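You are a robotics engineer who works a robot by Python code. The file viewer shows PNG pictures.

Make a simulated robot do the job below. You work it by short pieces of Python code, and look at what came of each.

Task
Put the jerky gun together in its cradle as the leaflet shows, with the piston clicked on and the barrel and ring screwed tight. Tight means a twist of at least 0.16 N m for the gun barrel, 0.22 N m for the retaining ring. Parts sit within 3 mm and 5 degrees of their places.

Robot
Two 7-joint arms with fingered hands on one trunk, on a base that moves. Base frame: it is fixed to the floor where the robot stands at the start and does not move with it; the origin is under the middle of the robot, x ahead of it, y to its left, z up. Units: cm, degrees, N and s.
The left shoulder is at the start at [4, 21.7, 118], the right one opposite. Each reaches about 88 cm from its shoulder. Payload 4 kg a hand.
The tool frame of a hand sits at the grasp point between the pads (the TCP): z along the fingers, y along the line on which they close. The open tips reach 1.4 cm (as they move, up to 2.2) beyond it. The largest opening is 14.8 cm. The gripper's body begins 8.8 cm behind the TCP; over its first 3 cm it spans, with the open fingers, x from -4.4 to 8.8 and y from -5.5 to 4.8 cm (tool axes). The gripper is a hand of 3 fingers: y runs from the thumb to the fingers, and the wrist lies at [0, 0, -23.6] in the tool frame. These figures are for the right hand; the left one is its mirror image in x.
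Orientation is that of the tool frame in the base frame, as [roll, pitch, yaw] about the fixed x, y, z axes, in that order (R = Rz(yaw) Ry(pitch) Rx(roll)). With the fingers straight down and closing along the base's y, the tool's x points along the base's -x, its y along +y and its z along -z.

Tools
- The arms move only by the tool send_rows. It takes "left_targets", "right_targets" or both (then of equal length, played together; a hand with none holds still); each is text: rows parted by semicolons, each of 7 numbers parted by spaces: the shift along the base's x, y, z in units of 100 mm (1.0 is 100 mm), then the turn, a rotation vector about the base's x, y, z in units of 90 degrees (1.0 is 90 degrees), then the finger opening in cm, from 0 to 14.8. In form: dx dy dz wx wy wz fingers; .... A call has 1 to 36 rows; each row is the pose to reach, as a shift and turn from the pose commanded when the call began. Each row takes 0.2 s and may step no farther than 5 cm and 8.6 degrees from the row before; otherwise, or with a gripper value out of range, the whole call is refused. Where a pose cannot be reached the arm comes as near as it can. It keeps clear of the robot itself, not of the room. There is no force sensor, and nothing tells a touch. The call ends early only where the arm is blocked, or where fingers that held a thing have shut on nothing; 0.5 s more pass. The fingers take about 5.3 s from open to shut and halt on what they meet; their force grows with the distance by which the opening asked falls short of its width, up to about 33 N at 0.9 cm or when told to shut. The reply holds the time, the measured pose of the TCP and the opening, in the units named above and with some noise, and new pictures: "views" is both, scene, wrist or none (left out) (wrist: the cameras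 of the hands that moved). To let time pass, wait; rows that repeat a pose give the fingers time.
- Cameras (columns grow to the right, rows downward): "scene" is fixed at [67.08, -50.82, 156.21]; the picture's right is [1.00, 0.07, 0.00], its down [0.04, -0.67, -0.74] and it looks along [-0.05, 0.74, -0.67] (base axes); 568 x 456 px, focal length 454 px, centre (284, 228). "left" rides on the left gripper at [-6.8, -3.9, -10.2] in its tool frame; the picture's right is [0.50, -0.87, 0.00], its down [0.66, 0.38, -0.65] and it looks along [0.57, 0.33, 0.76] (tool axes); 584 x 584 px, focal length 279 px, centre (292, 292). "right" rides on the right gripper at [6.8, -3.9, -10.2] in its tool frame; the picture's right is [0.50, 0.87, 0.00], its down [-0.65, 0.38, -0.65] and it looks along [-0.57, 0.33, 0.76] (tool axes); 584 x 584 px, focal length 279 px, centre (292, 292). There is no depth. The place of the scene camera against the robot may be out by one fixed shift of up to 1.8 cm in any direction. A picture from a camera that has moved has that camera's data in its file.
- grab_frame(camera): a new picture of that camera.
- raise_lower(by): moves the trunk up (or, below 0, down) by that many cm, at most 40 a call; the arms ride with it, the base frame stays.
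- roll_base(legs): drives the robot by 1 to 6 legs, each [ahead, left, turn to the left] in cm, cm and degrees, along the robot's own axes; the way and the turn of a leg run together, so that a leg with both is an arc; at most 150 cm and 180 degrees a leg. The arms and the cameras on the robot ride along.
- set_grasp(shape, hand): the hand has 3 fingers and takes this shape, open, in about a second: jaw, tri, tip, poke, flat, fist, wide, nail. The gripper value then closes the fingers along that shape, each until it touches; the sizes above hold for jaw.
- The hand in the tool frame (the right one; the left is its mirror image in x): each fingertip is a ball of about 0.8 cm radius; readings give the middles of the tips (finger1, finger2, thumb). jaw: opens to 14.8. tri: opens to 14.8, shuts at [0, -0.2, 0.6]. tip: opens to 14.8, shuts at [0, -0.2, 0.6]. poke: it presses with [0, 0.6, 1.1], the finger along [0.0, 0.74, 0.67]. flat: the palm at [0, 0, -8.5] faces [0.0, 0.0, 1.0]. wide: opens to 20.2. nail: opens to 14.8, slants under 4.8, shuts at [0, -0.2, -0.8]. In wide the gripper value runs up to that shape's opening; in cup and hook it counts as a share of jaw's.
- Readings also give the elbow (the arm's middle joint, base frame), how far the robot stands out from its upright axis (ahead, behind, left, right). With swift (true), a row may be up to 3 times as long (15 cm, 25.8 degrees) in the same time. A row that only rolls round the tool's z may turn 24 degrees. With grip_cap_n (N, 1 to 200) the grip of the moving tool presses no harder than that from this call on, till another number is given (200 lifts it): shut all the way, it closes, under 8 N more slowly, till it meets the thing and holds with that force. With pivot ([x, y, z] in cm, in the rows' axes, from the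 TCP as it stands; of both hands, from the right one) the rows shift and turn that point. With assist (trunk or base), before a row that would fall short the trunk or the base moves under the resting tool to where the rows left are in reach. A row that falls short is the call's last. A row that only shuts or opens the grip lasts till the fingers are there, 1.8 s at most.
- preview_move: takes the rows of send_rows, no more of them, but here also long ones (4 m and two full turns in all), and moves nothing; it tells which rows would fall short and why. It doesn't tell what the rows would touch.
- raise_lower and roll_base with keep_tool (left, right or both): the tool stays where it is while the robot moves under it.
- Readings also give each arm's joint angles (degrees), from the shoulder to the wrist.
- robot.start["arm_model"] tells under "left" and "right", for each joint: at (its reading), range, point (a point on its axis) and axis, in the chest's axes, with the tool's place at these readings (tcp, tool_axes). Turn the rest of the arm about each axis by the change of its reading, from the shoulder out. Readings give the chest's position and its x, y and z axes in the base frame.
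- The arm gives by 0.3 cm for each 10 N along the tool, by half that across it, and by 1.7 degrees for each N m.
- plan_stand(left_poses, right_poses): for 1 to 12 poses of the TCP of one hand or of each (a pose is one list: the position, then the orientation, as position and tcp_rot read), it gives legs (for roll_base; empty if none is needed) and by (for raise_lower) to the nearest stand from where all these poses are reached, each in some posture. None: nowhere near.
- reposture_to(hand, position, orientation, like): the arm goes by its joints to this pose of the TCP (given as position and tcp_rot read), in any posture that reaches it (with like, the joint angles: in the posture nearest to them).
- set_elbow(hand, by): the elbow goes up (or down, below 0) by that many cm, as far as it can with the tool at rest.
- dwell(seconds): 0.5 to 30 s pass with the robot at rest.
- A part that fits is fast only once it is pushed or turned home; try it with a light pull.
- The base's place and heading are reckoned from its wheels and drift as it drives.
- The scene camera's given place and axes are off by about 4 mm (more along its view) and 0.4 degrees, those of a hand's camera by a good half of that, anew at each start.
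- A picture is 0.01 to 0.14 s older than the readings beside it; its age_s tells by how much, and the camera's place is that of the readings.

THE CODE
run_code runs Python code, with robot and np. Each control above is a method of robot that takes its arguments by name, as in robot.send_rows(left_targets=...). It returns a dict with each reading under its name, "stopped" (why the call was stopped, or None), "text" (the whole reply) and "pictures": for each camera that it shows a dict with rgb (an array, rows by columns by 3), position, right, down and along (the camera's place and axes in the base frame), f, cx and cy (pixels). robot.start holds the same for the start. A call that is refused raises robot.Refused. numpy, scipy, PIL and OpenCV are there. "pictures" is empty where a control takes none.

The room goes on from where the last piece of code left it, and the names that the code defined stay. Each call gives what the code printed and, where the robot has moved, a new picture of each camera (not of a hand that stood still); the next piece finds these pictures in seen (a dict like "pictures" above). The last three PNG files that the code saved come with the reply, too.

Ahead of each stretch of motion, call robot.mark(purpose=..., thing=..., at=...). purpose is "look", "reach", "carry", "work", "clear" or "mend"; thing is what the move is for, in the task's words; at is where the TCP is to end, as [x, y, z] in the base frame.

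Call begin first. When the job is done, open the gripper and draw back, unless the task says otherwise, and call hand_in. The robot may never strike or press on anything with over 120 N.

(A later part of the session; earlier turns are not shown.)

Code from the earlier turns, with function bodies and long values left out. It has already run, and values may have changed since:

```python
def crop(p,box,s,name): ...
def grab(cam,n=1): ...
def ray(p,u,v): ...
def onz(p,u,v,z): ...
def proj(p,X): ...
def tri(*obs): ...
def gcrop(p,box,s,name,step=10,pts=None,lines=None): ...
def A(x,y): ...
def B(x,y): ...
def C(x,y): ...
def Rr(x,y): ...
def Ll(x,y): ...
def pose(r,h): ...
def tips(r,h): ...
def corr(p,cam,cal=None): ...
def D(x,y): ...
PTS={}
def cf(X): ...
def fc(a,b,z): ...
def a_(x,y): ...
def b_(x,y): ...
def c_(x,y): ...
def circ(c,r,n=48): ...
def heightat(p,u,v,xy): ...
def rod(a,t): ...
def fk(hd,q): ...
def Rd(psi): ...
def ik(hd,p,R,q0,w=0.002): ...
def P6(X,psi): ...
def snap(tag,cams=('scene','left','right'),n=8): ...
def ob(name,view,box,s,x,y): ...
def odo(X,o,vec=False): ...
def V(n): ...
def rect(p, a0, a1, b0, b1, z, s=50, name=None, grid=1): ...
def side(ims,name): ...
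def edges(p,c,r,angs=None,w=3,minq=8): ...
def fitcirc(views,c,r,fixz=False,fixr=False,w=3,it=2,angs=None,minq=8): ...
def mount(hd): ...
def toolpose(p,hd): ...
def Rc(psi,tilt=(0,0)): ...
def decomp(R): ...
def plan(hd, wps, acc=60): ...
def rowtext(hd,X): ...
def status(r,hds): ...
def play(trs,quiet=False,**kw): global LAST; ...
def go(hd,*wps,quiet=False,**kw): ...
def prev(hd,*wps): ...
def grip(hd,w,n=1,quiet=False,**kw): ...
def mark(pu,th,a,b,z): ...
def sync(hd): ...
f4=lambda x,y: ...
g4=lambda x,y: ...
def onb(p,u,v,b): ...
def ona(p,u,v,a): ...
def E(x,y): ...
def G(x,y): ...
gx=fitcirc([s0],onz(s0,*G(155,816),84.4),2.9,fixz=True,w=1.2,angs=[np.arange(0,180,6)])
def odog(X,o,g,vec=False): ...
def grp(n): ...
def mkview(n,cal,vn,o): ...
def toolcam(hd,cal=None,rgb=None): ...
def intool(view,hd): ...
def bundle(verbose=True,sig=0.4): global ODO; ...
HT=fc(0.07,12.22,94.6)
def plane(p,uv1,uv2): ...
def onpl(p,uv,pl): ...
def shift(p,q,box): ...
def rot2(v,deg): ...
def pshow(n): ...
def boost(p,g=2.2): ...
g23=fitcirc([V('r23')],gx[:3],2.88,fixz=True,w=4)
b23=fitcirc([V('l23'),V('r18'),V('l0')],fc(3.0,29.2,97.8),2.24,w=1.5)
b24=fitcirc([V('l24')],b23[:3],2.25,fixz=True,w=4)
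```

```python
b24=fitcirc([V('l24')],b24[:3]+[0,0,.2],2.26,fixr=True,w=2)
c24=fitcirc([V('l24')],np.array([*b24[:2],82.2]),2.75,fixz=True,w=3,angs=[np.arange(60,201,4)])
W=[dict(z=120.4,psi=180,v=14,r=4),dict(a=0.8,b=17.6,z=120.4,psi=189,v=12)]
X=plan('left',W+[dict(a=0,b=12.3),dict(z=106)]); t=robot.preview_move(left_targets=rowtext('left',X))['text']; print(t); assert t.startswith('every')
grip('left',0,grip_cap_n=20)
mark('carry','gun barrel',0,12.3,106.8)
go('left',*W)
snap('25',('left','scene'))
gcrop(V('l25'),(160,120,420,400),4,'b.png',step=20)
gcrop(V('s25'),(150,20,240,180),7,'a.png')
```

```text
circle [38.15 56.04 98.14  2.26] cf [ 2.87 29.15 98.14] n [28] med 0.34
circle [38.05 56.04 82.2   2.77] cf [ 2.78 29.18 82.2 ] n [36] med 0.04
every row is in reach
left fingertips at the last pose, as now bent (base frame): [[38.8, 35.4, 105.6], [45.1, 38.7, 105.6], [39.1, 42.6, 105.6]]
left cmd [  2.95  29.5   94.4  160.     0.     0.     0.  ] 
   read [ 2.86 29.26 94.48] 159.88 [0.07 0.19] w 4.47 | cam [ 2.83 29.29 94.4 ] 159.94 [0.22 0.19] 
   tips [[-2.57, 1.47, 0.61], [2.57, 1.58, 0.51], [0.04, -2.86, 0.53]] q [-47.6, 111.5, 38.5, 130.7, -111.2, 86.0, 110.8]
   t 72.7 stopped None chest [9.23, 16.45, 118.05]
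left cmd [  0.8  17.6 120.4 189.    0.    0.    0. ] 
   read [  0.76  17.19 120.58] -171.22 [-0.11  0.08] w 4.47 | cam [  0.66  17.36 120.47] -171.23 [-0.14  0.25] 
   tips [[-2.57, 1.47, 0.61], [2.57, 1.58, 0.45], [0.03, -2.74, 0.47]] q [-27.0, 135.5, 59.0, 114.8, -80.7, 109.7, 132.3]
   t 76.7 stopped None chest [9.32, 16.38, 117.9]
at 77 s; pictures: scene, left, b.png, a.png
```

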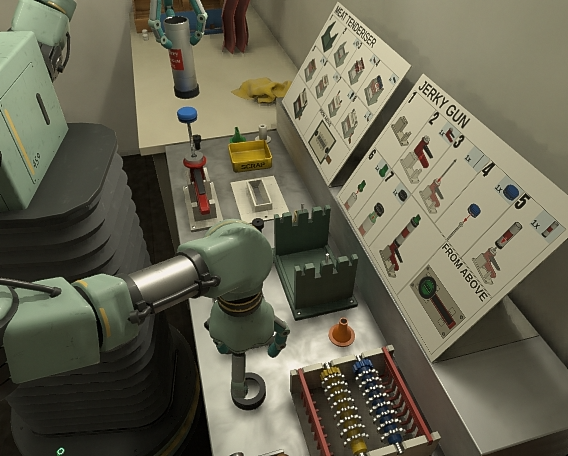

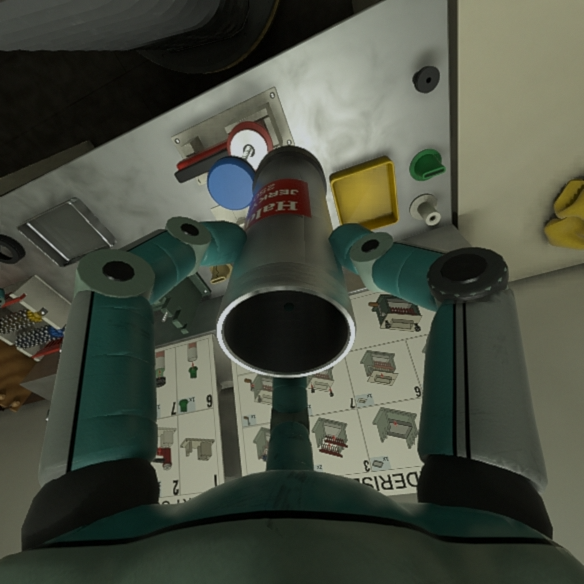

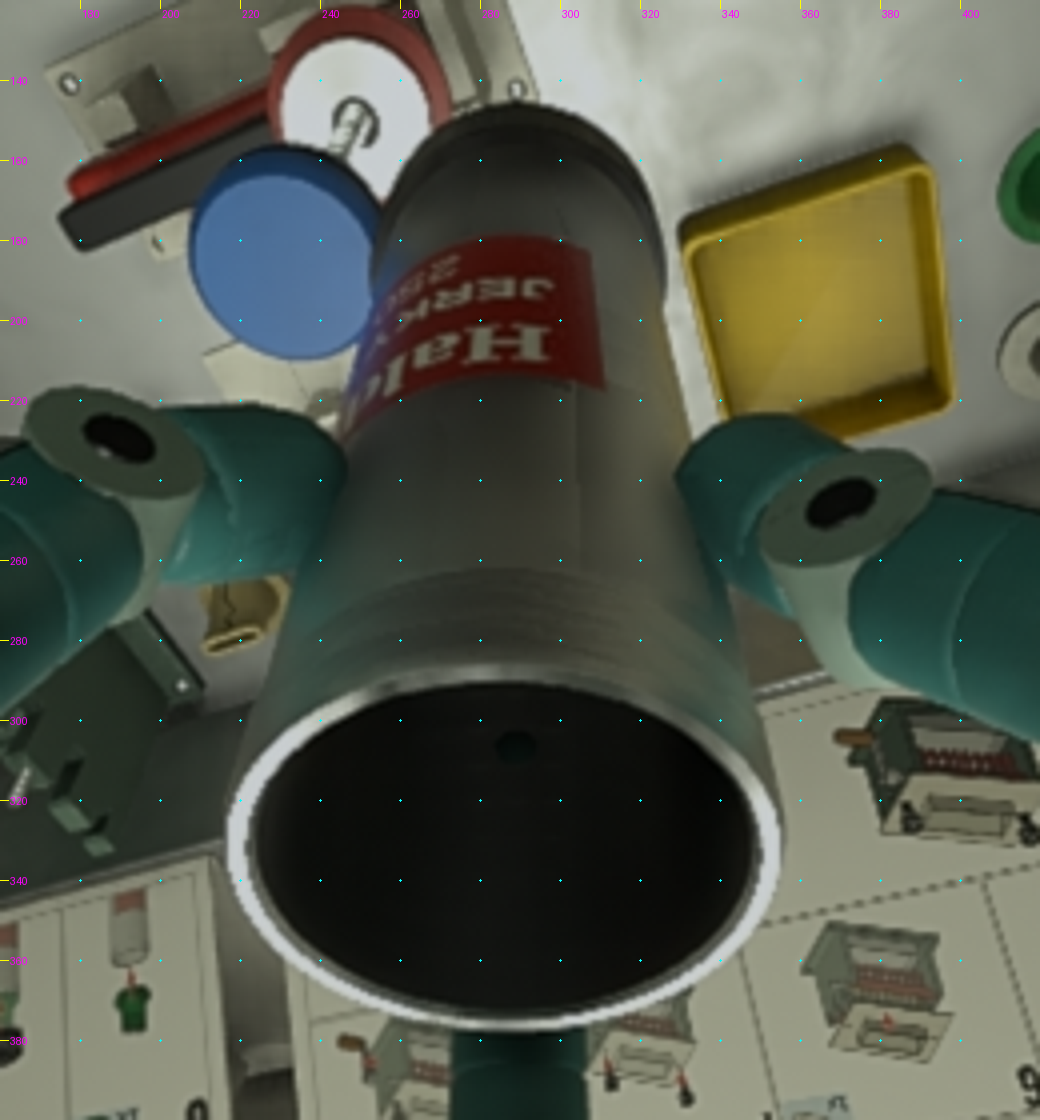

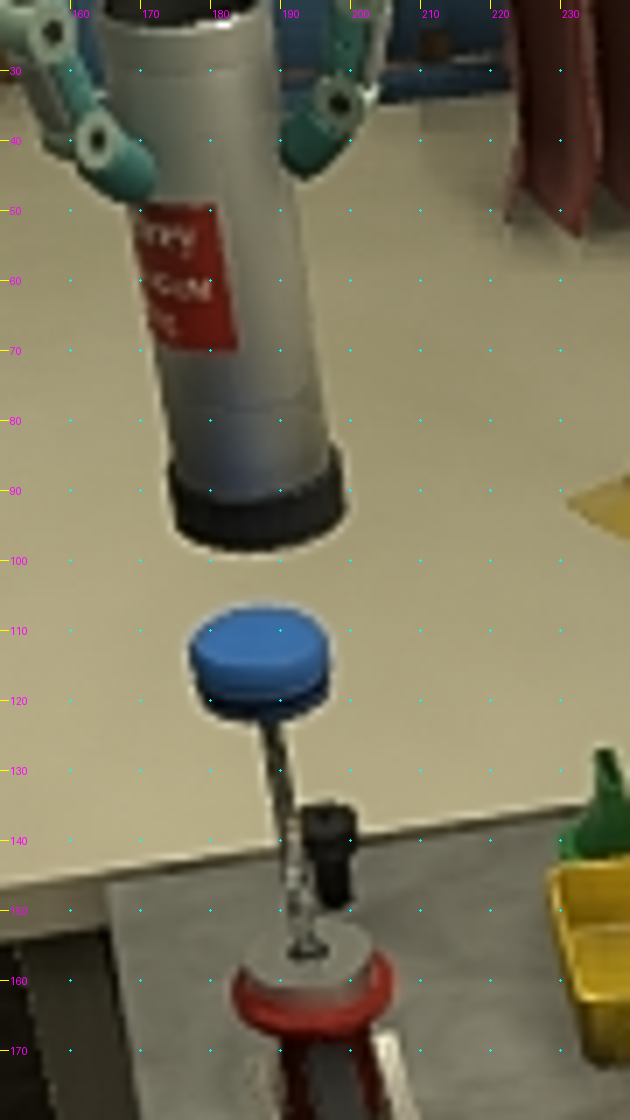

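```python
l,s=V('l25'),V('s25')
print('piston'); pp_=fitcirc([l],fc(-.1,12.15,106.35),1.97,fixz=True,w=1.5,angs=[np.arange(130,380,5)]); fitcirc([s],fc(-.1,12.15,106.35),1.97,fixz=True,fixr=True,w=1.5)
print('spigot'); fitcirc([l],HT,2.2,fixz=True,fixr=True,w=2.5,angs=[np.arange(70,280,5)]); fitcirc([s],HT,2.2,fixz=True,fixr=True,w=1.5)
print('bottom'); bb_=fitcirc([l],fc(.66,17.3,108.22),2.77,fixz=True,fixr=True,w=2,angs=[np.arange(85,235,4)]); fitcirc([s],fc(.66,17.3,108.22),2.77,fixz=True,w=2,angs=[np.arange(180,361,5)])
print('top'); tt=fitcirc([l],fc(.66,17.15,124.1),2.55,fixz=True,w=2.5); fitcirc([V('l24')],fc(2.8,29.18,98.08),2.55,fixz=True,w=2.5)
gcrop(l,(160,120,420,400),4,'b.png',step=0,lines=[circ(x[:3],x[3]) for x in(pp_,bb_,tt)])
gcrop(s,(160,70,215,175),11,'a.png',step=0,lines=[circ(x[:3],x[3]) for x in(pp_,bb_,tt)])
```

```text
piston
circle [ 40.92  38.88 106.35   2.03] cf [ -0.16  12.03 106.35] n [47] med 0.19
circle [ 40.97  39.02 106.35   1.97] cf [ -0.07  12.15 106.35] n [56] med 0.21
spigot
circle [40.78 38.98 94.6   2.2 ] cf [-0.26 12.18 94.6 ] n [40] med 0.06
circle [41.07 38.94 94.6   2.2 ] cf [-0.   12.04 94.6 ] n [53] med 0.26
bottom
circle [ 40.    44.04 108.22   2.77] cf [  0.67  17.21 108.22] n [37] med 0.09
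circle [ 40.25  43.76 108.22   2.72] cf [  0.81  16.86 108.22] n [37] med 0.09
top
circle [ 40.01  43.99 124.1    2.47] cf [  0.66  17.16 124.1 ] n [44] med 0.35
circle [38.15 56.04 98.08  2.5 ] cf [ 2.87 29.14 98.08] n [56] med 0.2
at 77 s; pictures: b.png, a.png
```

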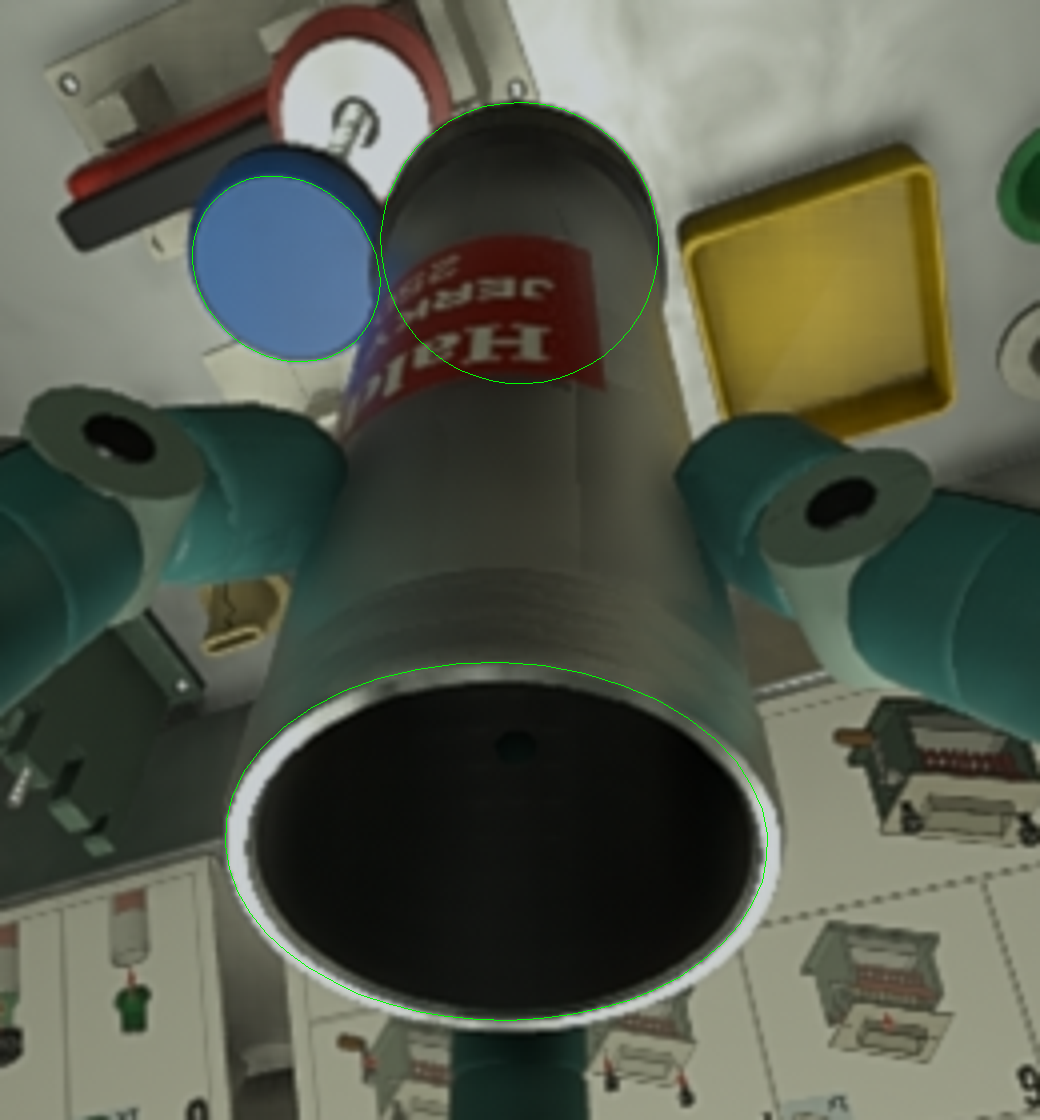

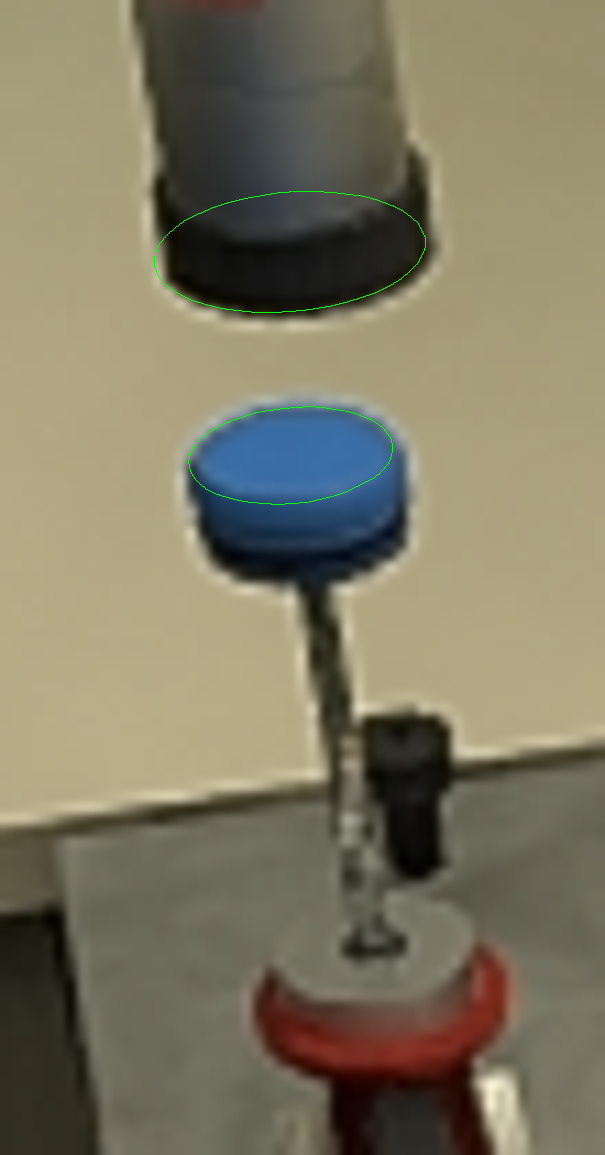

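```python
go('left',dict(a=-.05,b=12.42,z=119.7,v=8,r=.6),dict(z=117.2,v=2))
snap('26',('left','scene'),4); print(shift(V('l25'),V('l26'),(255,175,315,225)))
gcrop(V('s26'),(150,20,240,180),7,'a.png')
side([crop(V(n),(190,120,390,400),3,'b.png') for n in('l25','l26')],'b.png')
```

```text
left cmd [ -0.05  12.42 117.2  189.     0.     0.     0.  ] 
   read [  0.02  12.14 117.41] -171.22 [-0.11  0.08] w 4.47 | cam [ -0.17  12.28 117.26] -171.24 [-0.09  0.23] 
   tips [[-2.61, 1.6, 0.6], [2.57, 1.58, 0.45], [0.03, -2.74, 0.47]] q [-33.6, 140.9, 63.9, 118.9, -78.0, 100.3, 145.7]
   t 79.1 stopped None chest [9.34, 16.37, 117.88]
(0, 0, 0.94)
at 79 s; pictures: scene, left, a.png, b.png
```

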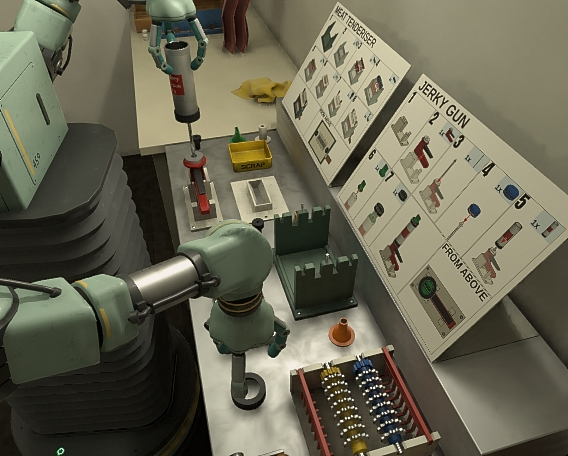

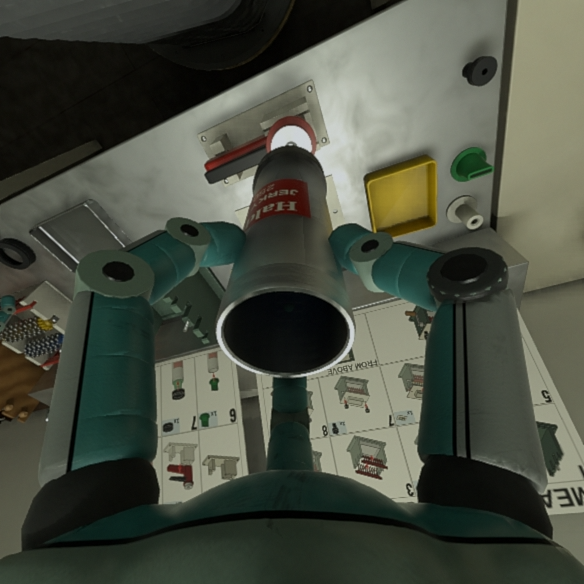

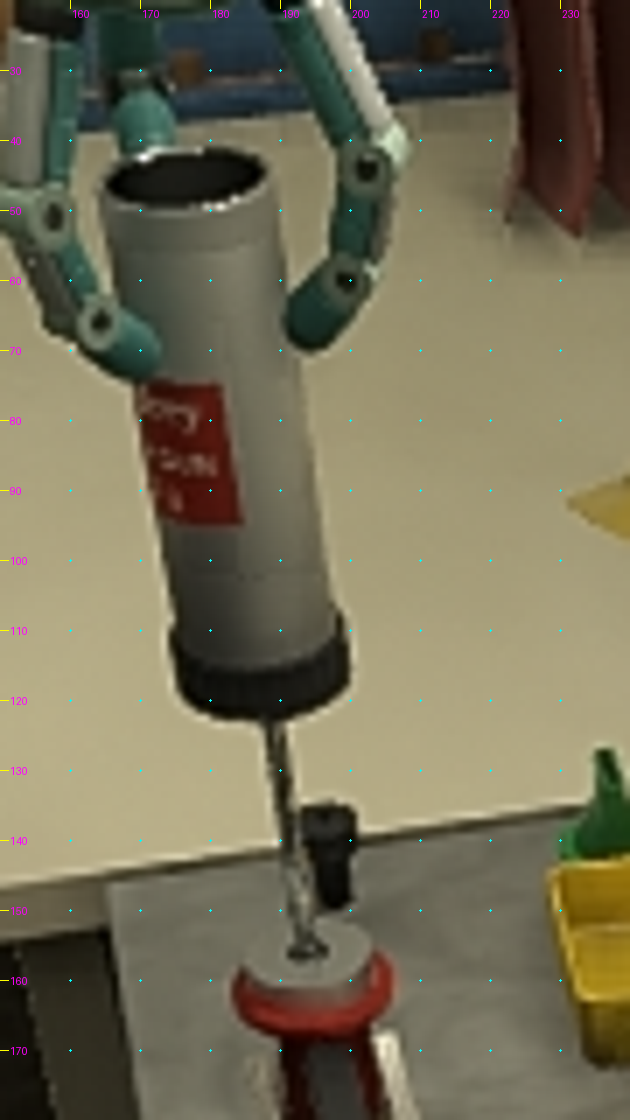

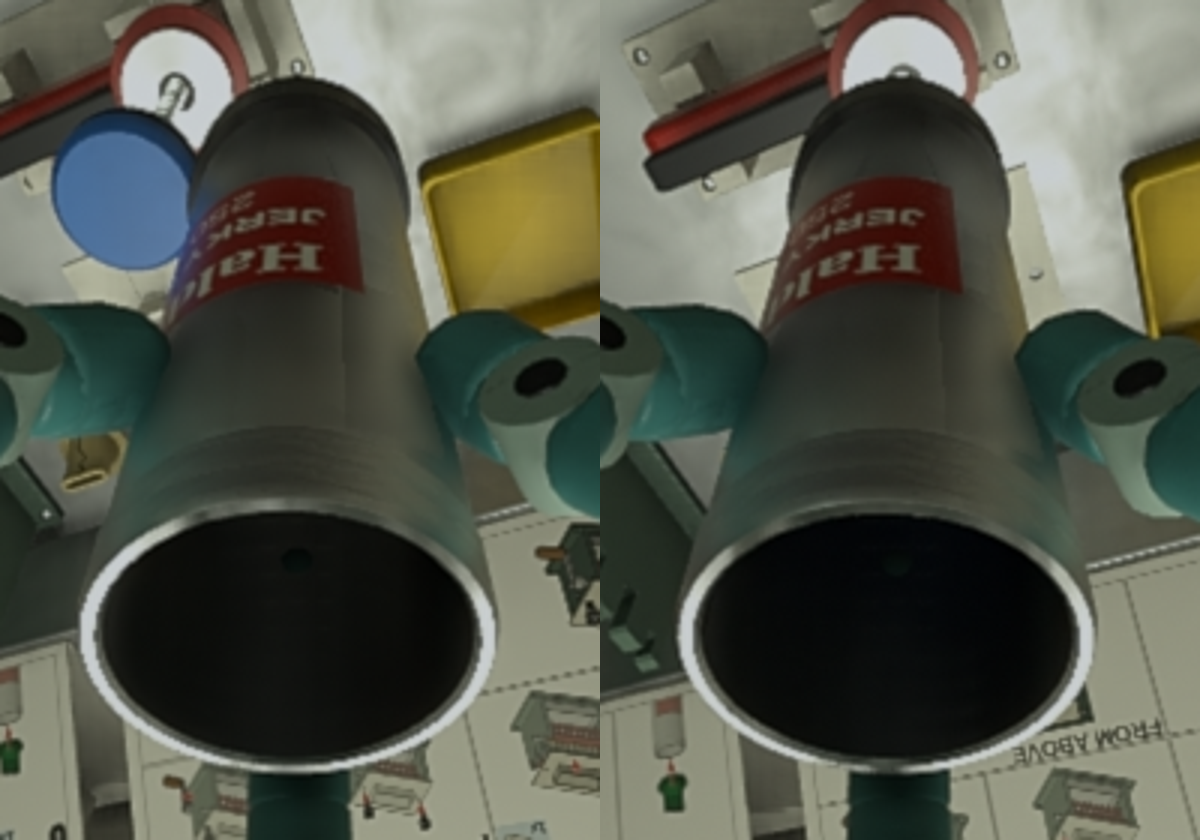

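```python
go('left',dict(a=-.05,b=12.5,z=107.6,v=6))
snap('27',('left','scene'),6); print(shift(V('l25'),V('l27'),(255,175,315,225)))
l,s=V('l27'),V('s27')
zb=107.7-12.25
bb_=fitcirc([l],fc(-.1,12.2,zb),2.77,fixz=True,fixr=True,w=1.5,angs=[np.arange(85,235,4)]); bs=fitcirc([s],fc(0,12.1,zb),2.72,fixz=True,fixr=True,w=1.5,angs=[np.arange(180,361,5)])
gcrop(s,(165,60,225,180),10,'a.png',lines=[circ(bs[:3],2.72)],step=0)
gcrop(boost(l,1.6),(230,110,350,230),8,'b.png',pts=[PTS[k] for k in('screw near','screw far')],step=0)
```

```text
left cmd [ -0.05  12.5  107.6  189.     0.     0.     0.  ] 
   read [ -0.3   12.32 107.73] -171.22 [-0.11  0.08] w 4.47 | cam [ -0.3   12.34 107.8 ] -171.35 [0.   0.25] 
   tips [[-2.61, 1.6, 0.6], [2.55, 1.56, 0.6], [0.03, -2.74, 0.47]] q [-42.9, 139.6, 60.0, 129.7, -85.1, 85.8, 159.8]
   t 81.7 stopped None chest [9.34, 16.36, 117.88]
(0, 0, 0.92)
circle [40.86 39.12 95.45  2.77] cf [-0.14 12.28 95.45] n [14] med 0.34
circle [41.23 38.43 95.45  2.72] cf [-0.01 11.51 95.45] n [37] med 0.48
at 82 s; pictures: scene, left, a.png, b.png
```

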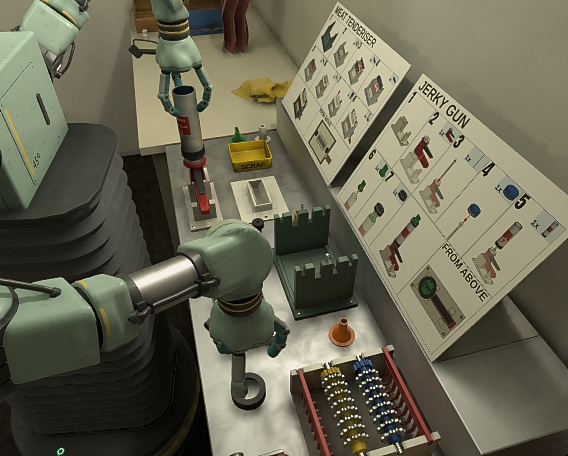

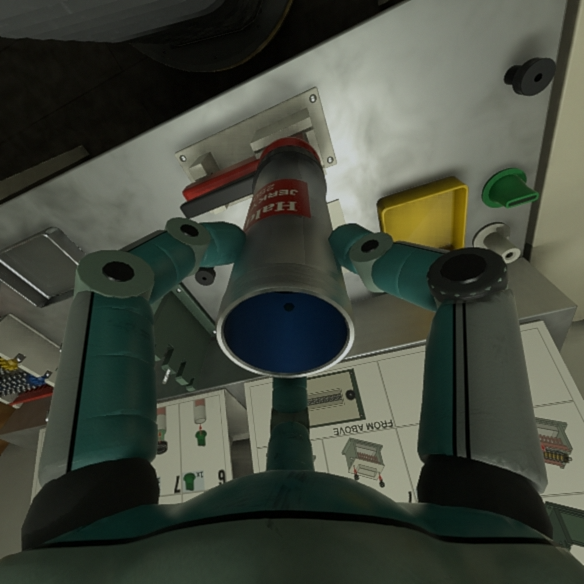

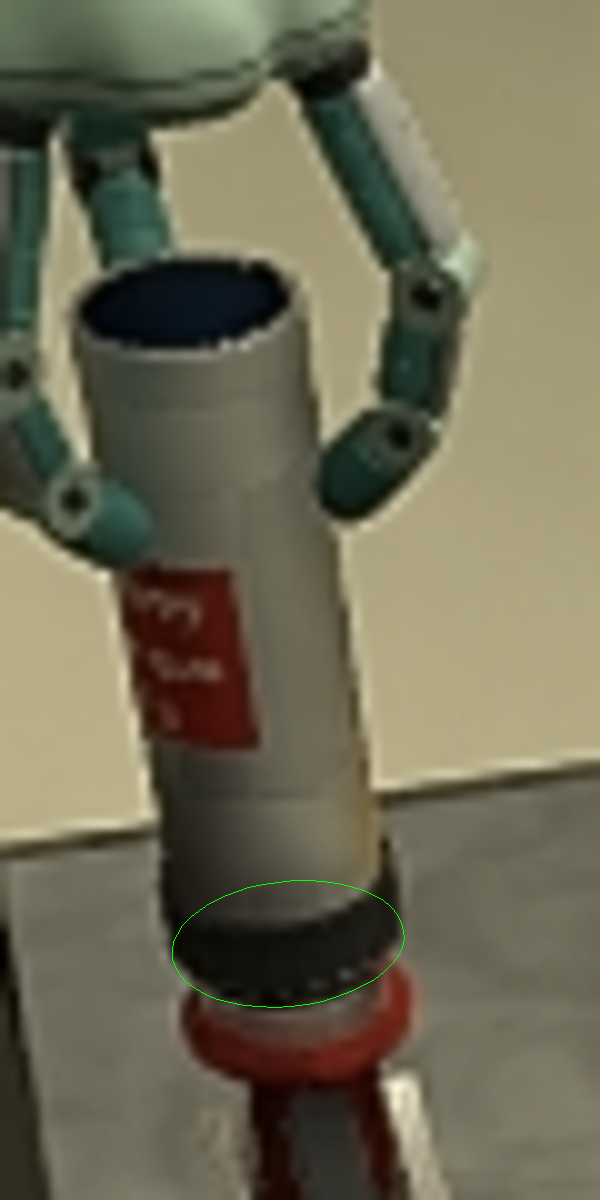

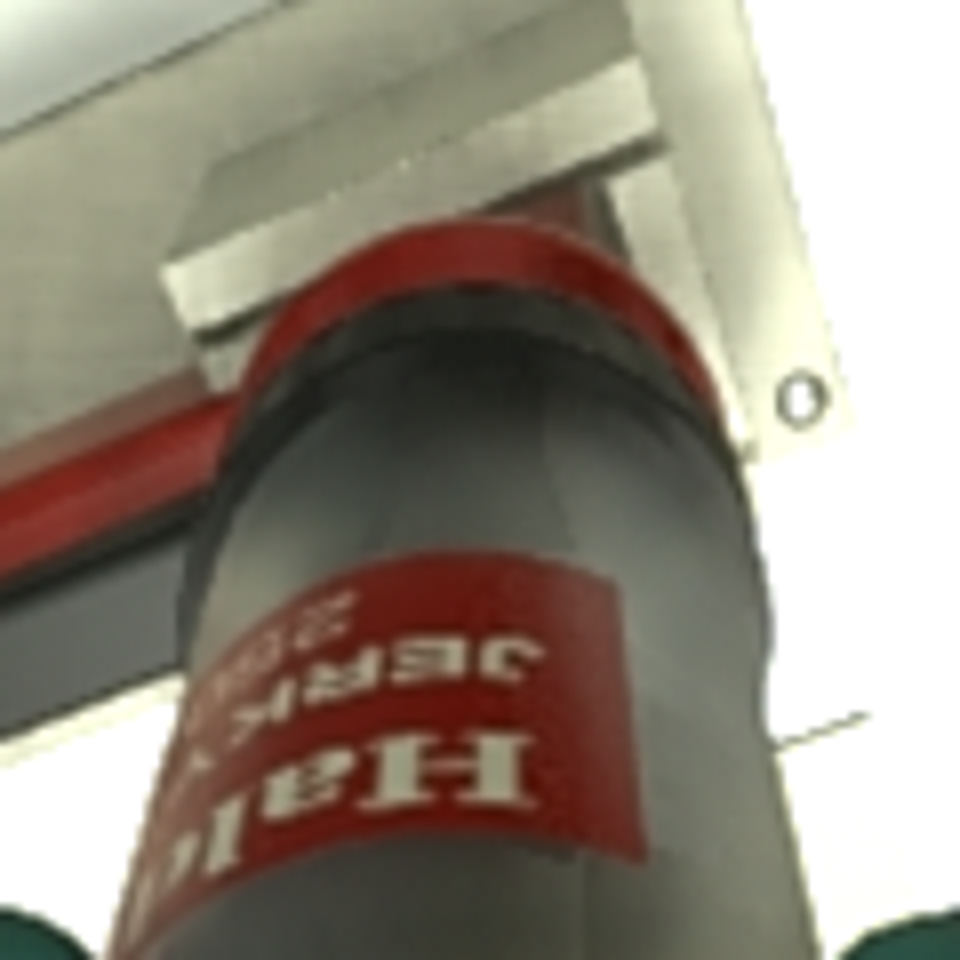

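```python
fitcirc([l],fc(-.2,12.25,93.15),2.8,fixz=True,fixr=True,w=2,angs=[np.arange(110,215,4)])
fitcirc([l],fc(-.3,12.25,95.55),2.77,fixz=True,fixr=True,w=2,angs=[np.arange(110,215,4)])
go('left',dict(a=0.0,z=106.5,v=1.5))
snap('28',('left','scene'),6); print(shift(V('l25'),V('l28'),(255,175,315,225)))
side([crop(V(n),(165,60,225,180),9,'a.png') for n in('s27','s28')],'a.png')
side([crop(V(n),(190,120,390,400),3,'b.png') for n in('l27','l28')],'b.png')
```

```text
circle [40.74 38.97 93.15  2.8 ] cf [-0.3  12.17 93.15] n [24] med 0.14
circle [40.71 39.04 95.55  2.77] cf [-0.31 12.25 95.55] n [24] med 0.1
left cmd [  0.   12.5 106.5 189.    0.    0.    0. ] 
   read [  0.    12.41 106.76] -171.22 [-0.11  0.08] w 4.43 | cam [ -0.23  12.41 106.52] -171.25 [-0.2   0.22] 
   tips [[-2.61, 1.6, 0.6], [2.55, 1.56, 0.6], [0.03, -2.74, 0.47]] q [-44.8, 139.3, 60.4, 130.6, -87.0, 85.2, 161.4]
   t 82.9 stopped None chest [9.32, 16.39, 117.93]
(-1, 1, 0.93)
at 83 s; pictures: scene, left, a.png, b.png
```

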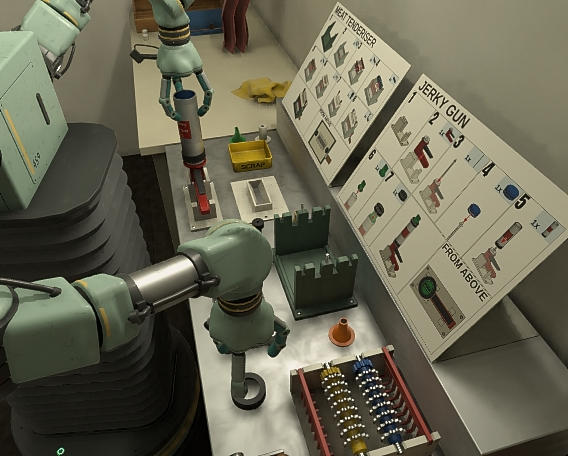

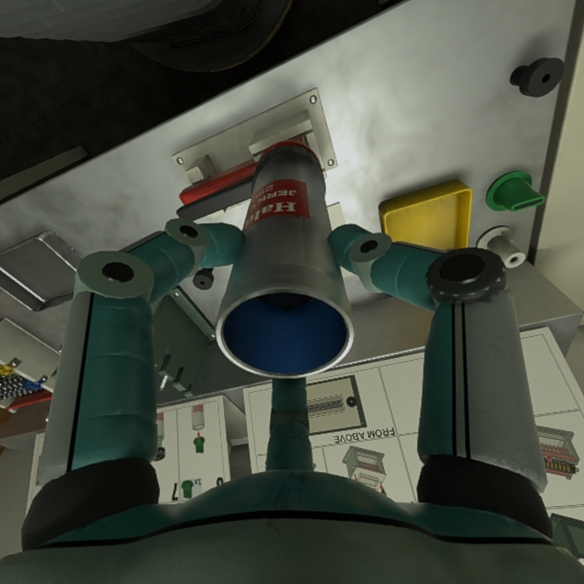

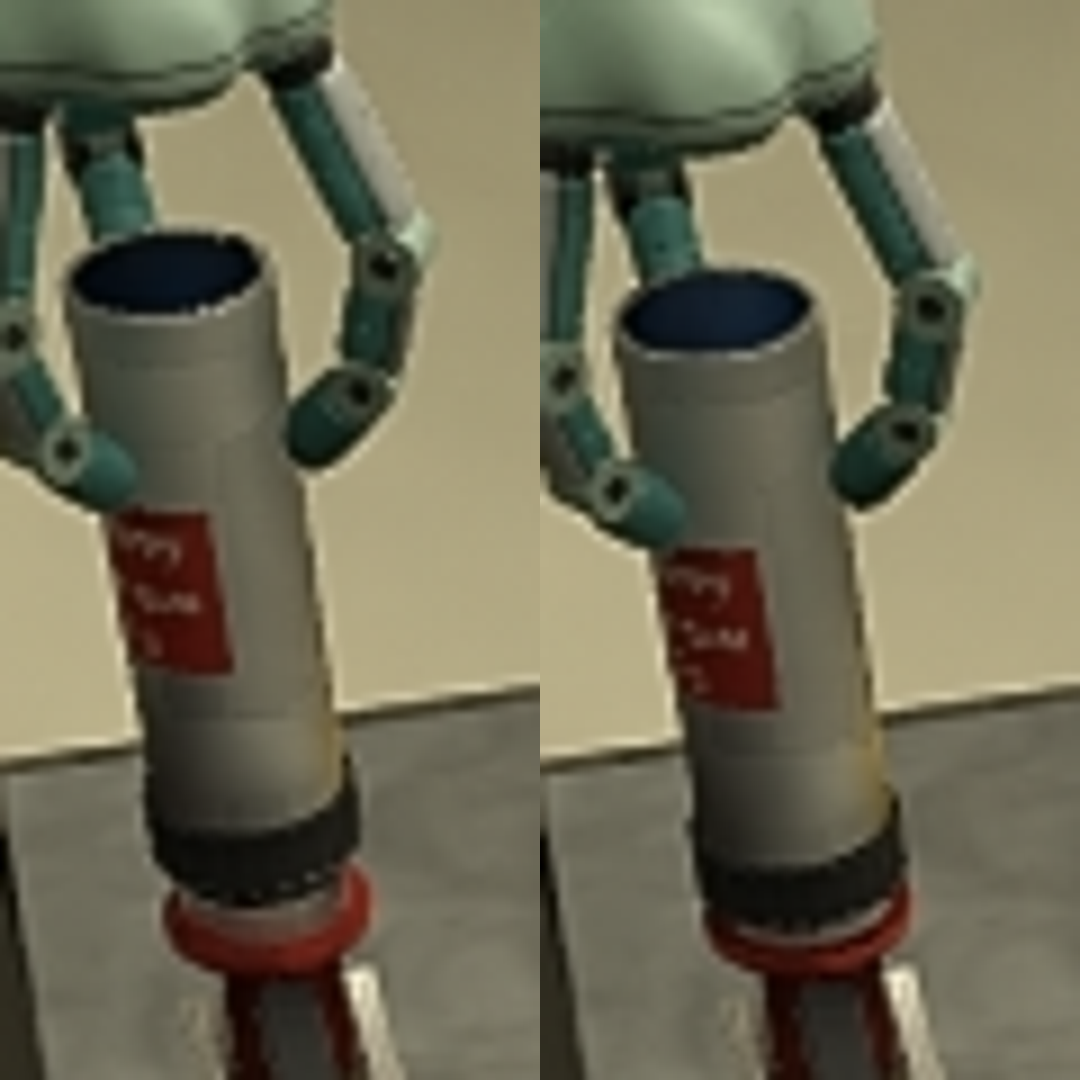

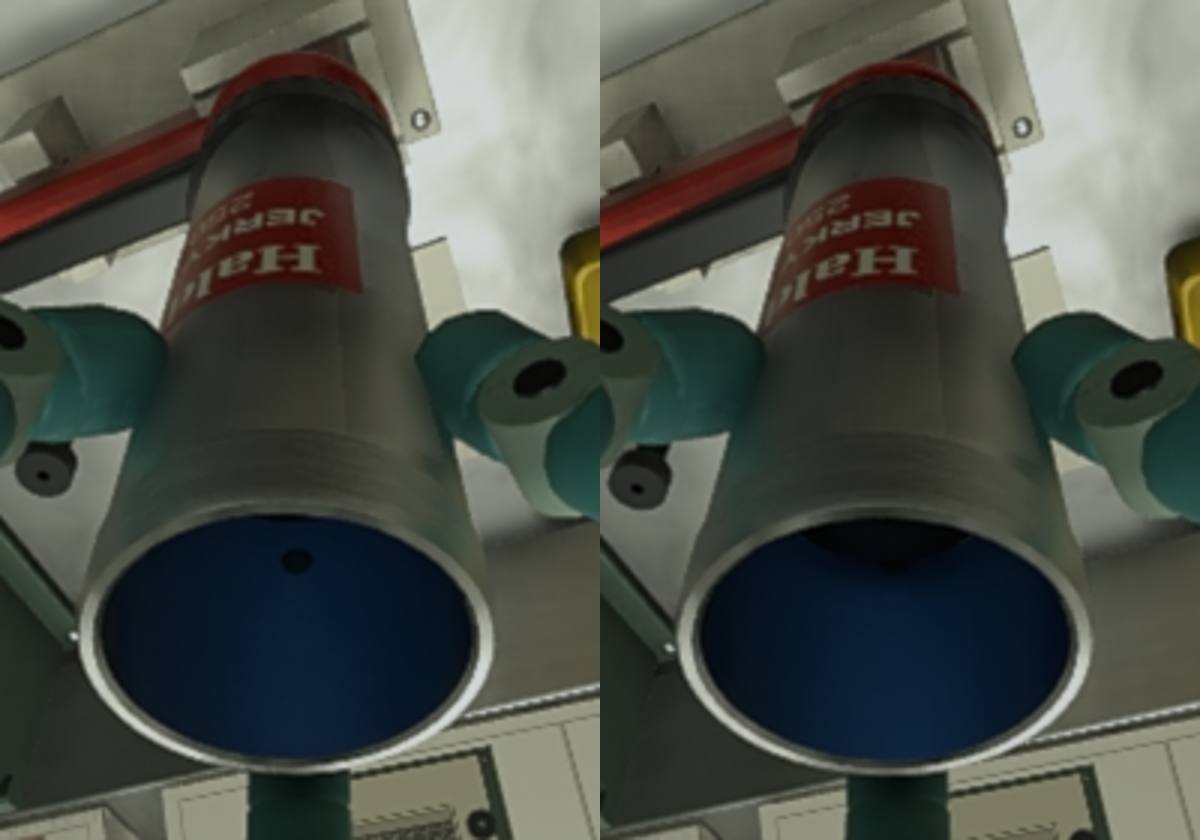

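```python
def collar_v(p):
    g=p['rgb'][148:160,190:197,1].astype(float).mean(1); hi=g[:2].mean(); lo=g.min(); m=(hi+lo)/2
    i=np.argmax(g<m); return round(148+.5+i-1+(g[i-1]-m)/(g[i-1]-g[i]),2)
print([collar_v(V(n)) for n in('s27','s28')])
mark('work','gun barrel',0,12.5,106.1)
go('left',dict(z=106.2,psi=181,v=2),dict(z=106.1,psi=109,om=41),grip_cap_n=13)
snap('29',('left','scene'),6); print(shift(V('l28'),V('l29'),(270,185,315,225)),collar_v(V('s29')))
side([crop(V(n),(165,60,225,220),7,'a.png') for n in('s28','s29')],'a.png')
side([crop(V(n),(150,120,430,400),2.5,'b.png') for n in('l28','l29')],'b.png')
```

```text
[np.float64(152.28), np.float64(156.15)]
left cmd [  0.   12.5 106.1 109.    0.    0.    0. ] 
   read [  0.04  12.25 106.67] 109.18 [-0.38 -0.13] w 4.49 | cam [  0.07  12.26 106.45] 109.16 [-0.14 -0.07] 
   tips [[-2.65, 1.64, 0.53], [2.55, 1.56, 0.6], [0.03, -2.74, 0.47]] q [-45.5, 139.1, 60.8, 130.5, -87.7, 85.4, 82.1]
   t 85.6 stopped None chest [9.29, 16.34, 117.94]
(0, 0, 0.67) 156.52
at 86 s; pictures: scene, left, a.png, b.png
```

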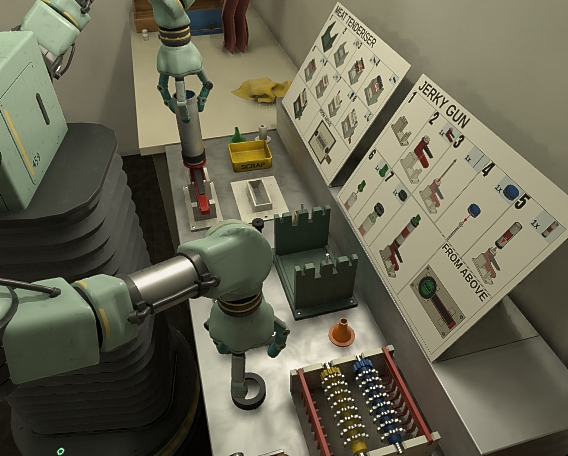

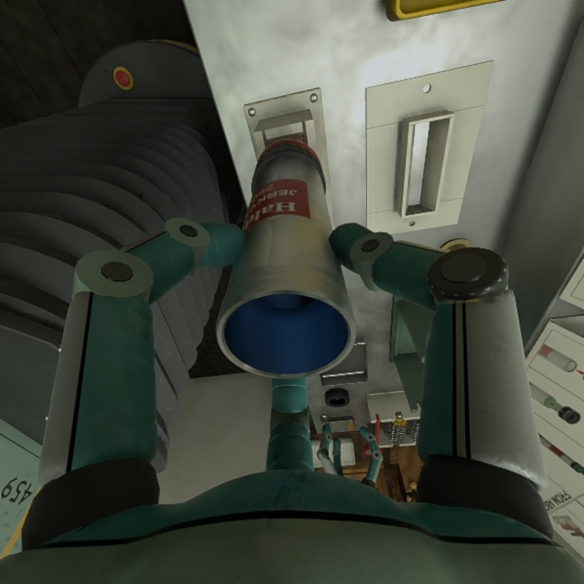

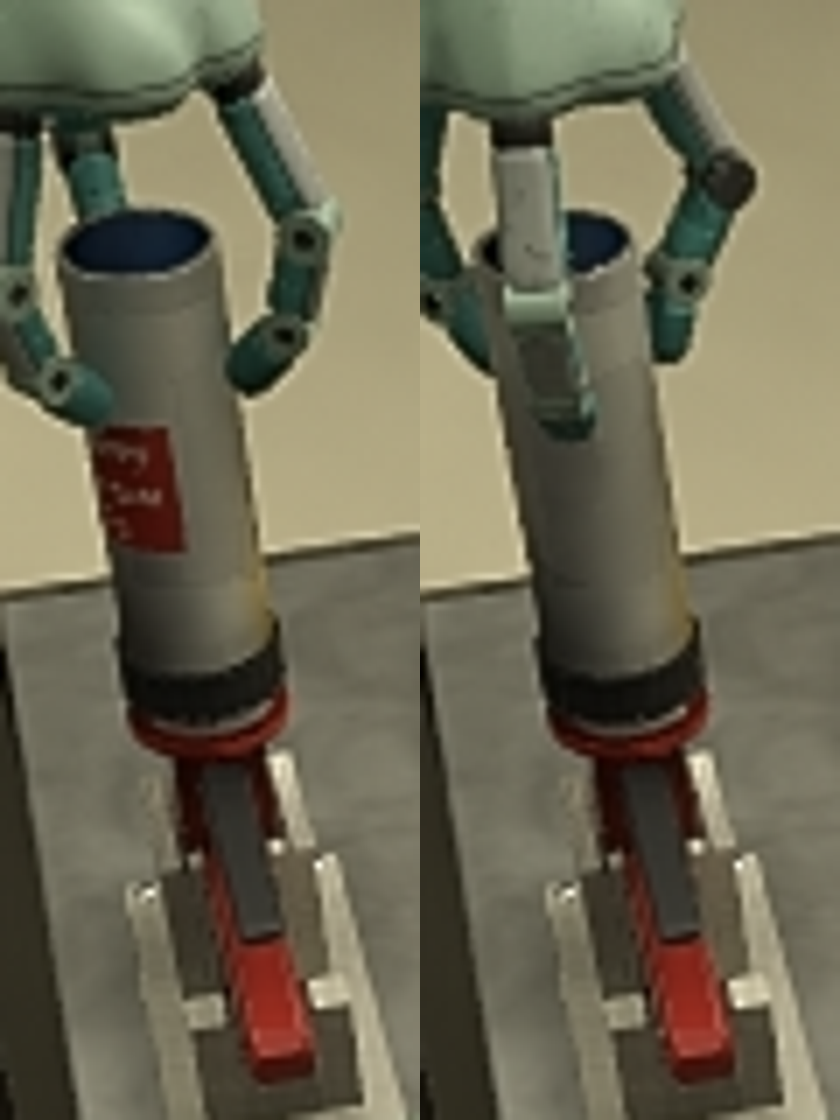

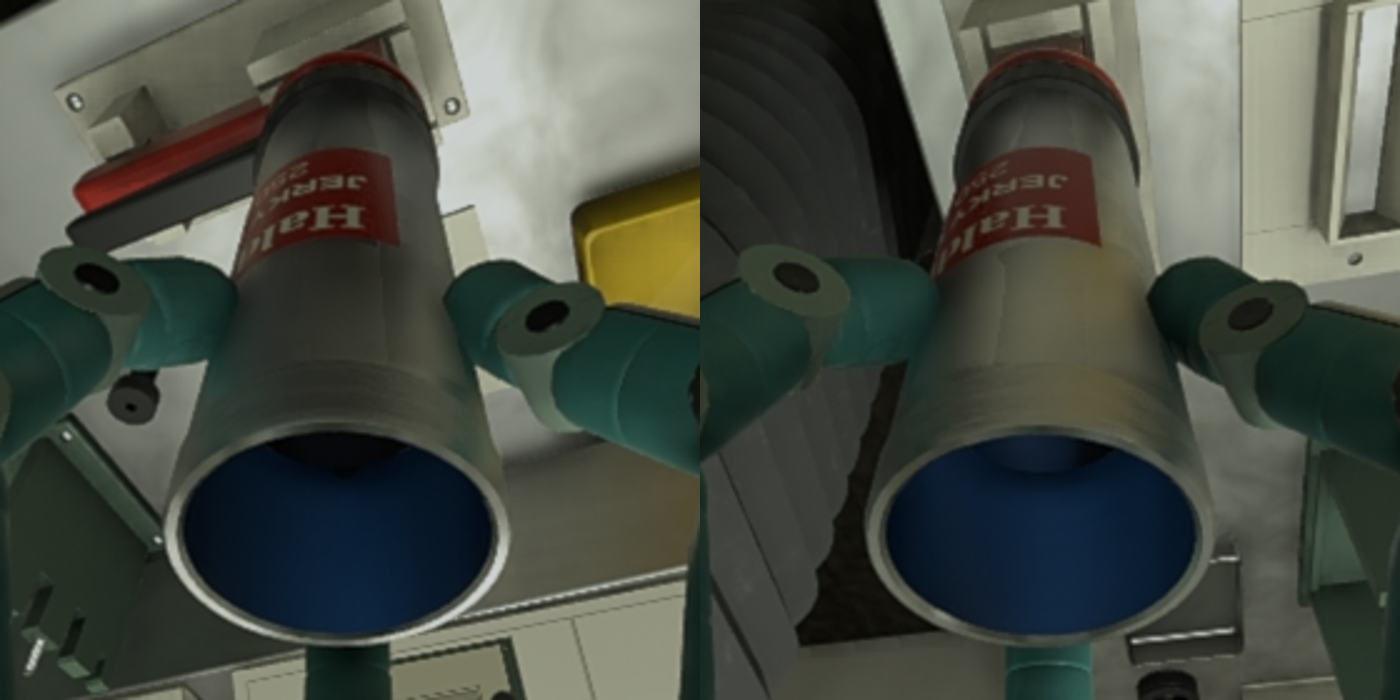

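```python
def redmask(p):
    a=p['rgb'].astype(float); return (a[...,0]-a[...,1])/(a[...,0]+a[...,1]+10)
def label_edge(p):
    m=redmask(p)[196:212,255:335].mean(0); idx=np.where(m>.15)[0]
    if len(idx)==0: return None
    i=idx[-1]; return round(255.5+i+(m[i]-.15)/(m[i]-m[min(i+1,len(m)-1)]+1e-9),1)
print([label_edge(V(n)) for n in('l28','l29')])
for k,ps in(('30',-11),('31',-135)):
    go('left',dict(psi=ps,om=85))
    snap(k,('left','scene'),6); le=label_edge(V('l'+k)); print(le,collar_v(V('s'+k)))
    if le is None or abs(le-label_edge(V('l29')))>2: break
side([crop(V(n),(165,60,225,220),7,'a.png') for n in('s29','s'+k)],'a.png')
side([crop(V(n),(150,120,430,400),2.5,'b.png') for n in('l29','l'+k)],'b.png')
```

```text
[np.float64(308.0), np.float64(308.6)]
left cmd [  0.   12.5 106.1 -11.    0.    0.    0. ] 
   read [ -0.06  12.13 106.53] -10.82 [-0.33 -0.14] w 4.52 | cam [ -0.    12.13 106.49] -10.74 [-0.3  -0.09] 
   tips [[-2.65, 1.64, 0.53], [2.55, 1.56, 0.6], [0.03, -2.74, 0.47]] q [-46.2, 138.9, 61.7, 130.6, -88.3, 86.1, -37.8]
   t 88.0 stopped None chest [9.13, 16.24, 117.95]
309.2 156.47
left cmd [   0.    12.5  106.1 -135.     0.     0.     0. ] 
   read [ -0.02  12.35 106.5 ] -134.82 [0.07 0.07] w 4.51 | cam [ -0.1   12.47 106.46] -134.8 [0.09 0.19] 
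   tips [[-2.65, 1.64, 0.53], [2.55, 1.56, 0.6], [0.03, -2.74, 0.47]] q [-46.8, 138.9, 62.5, 130.5, -88.7, 87.2, -161.8]
   t 90.3 stopped None chest [9.13, 16.38, 117.83]
309.8 157.08
at 90 s; pictures: scene, left, a.png, b.png
```

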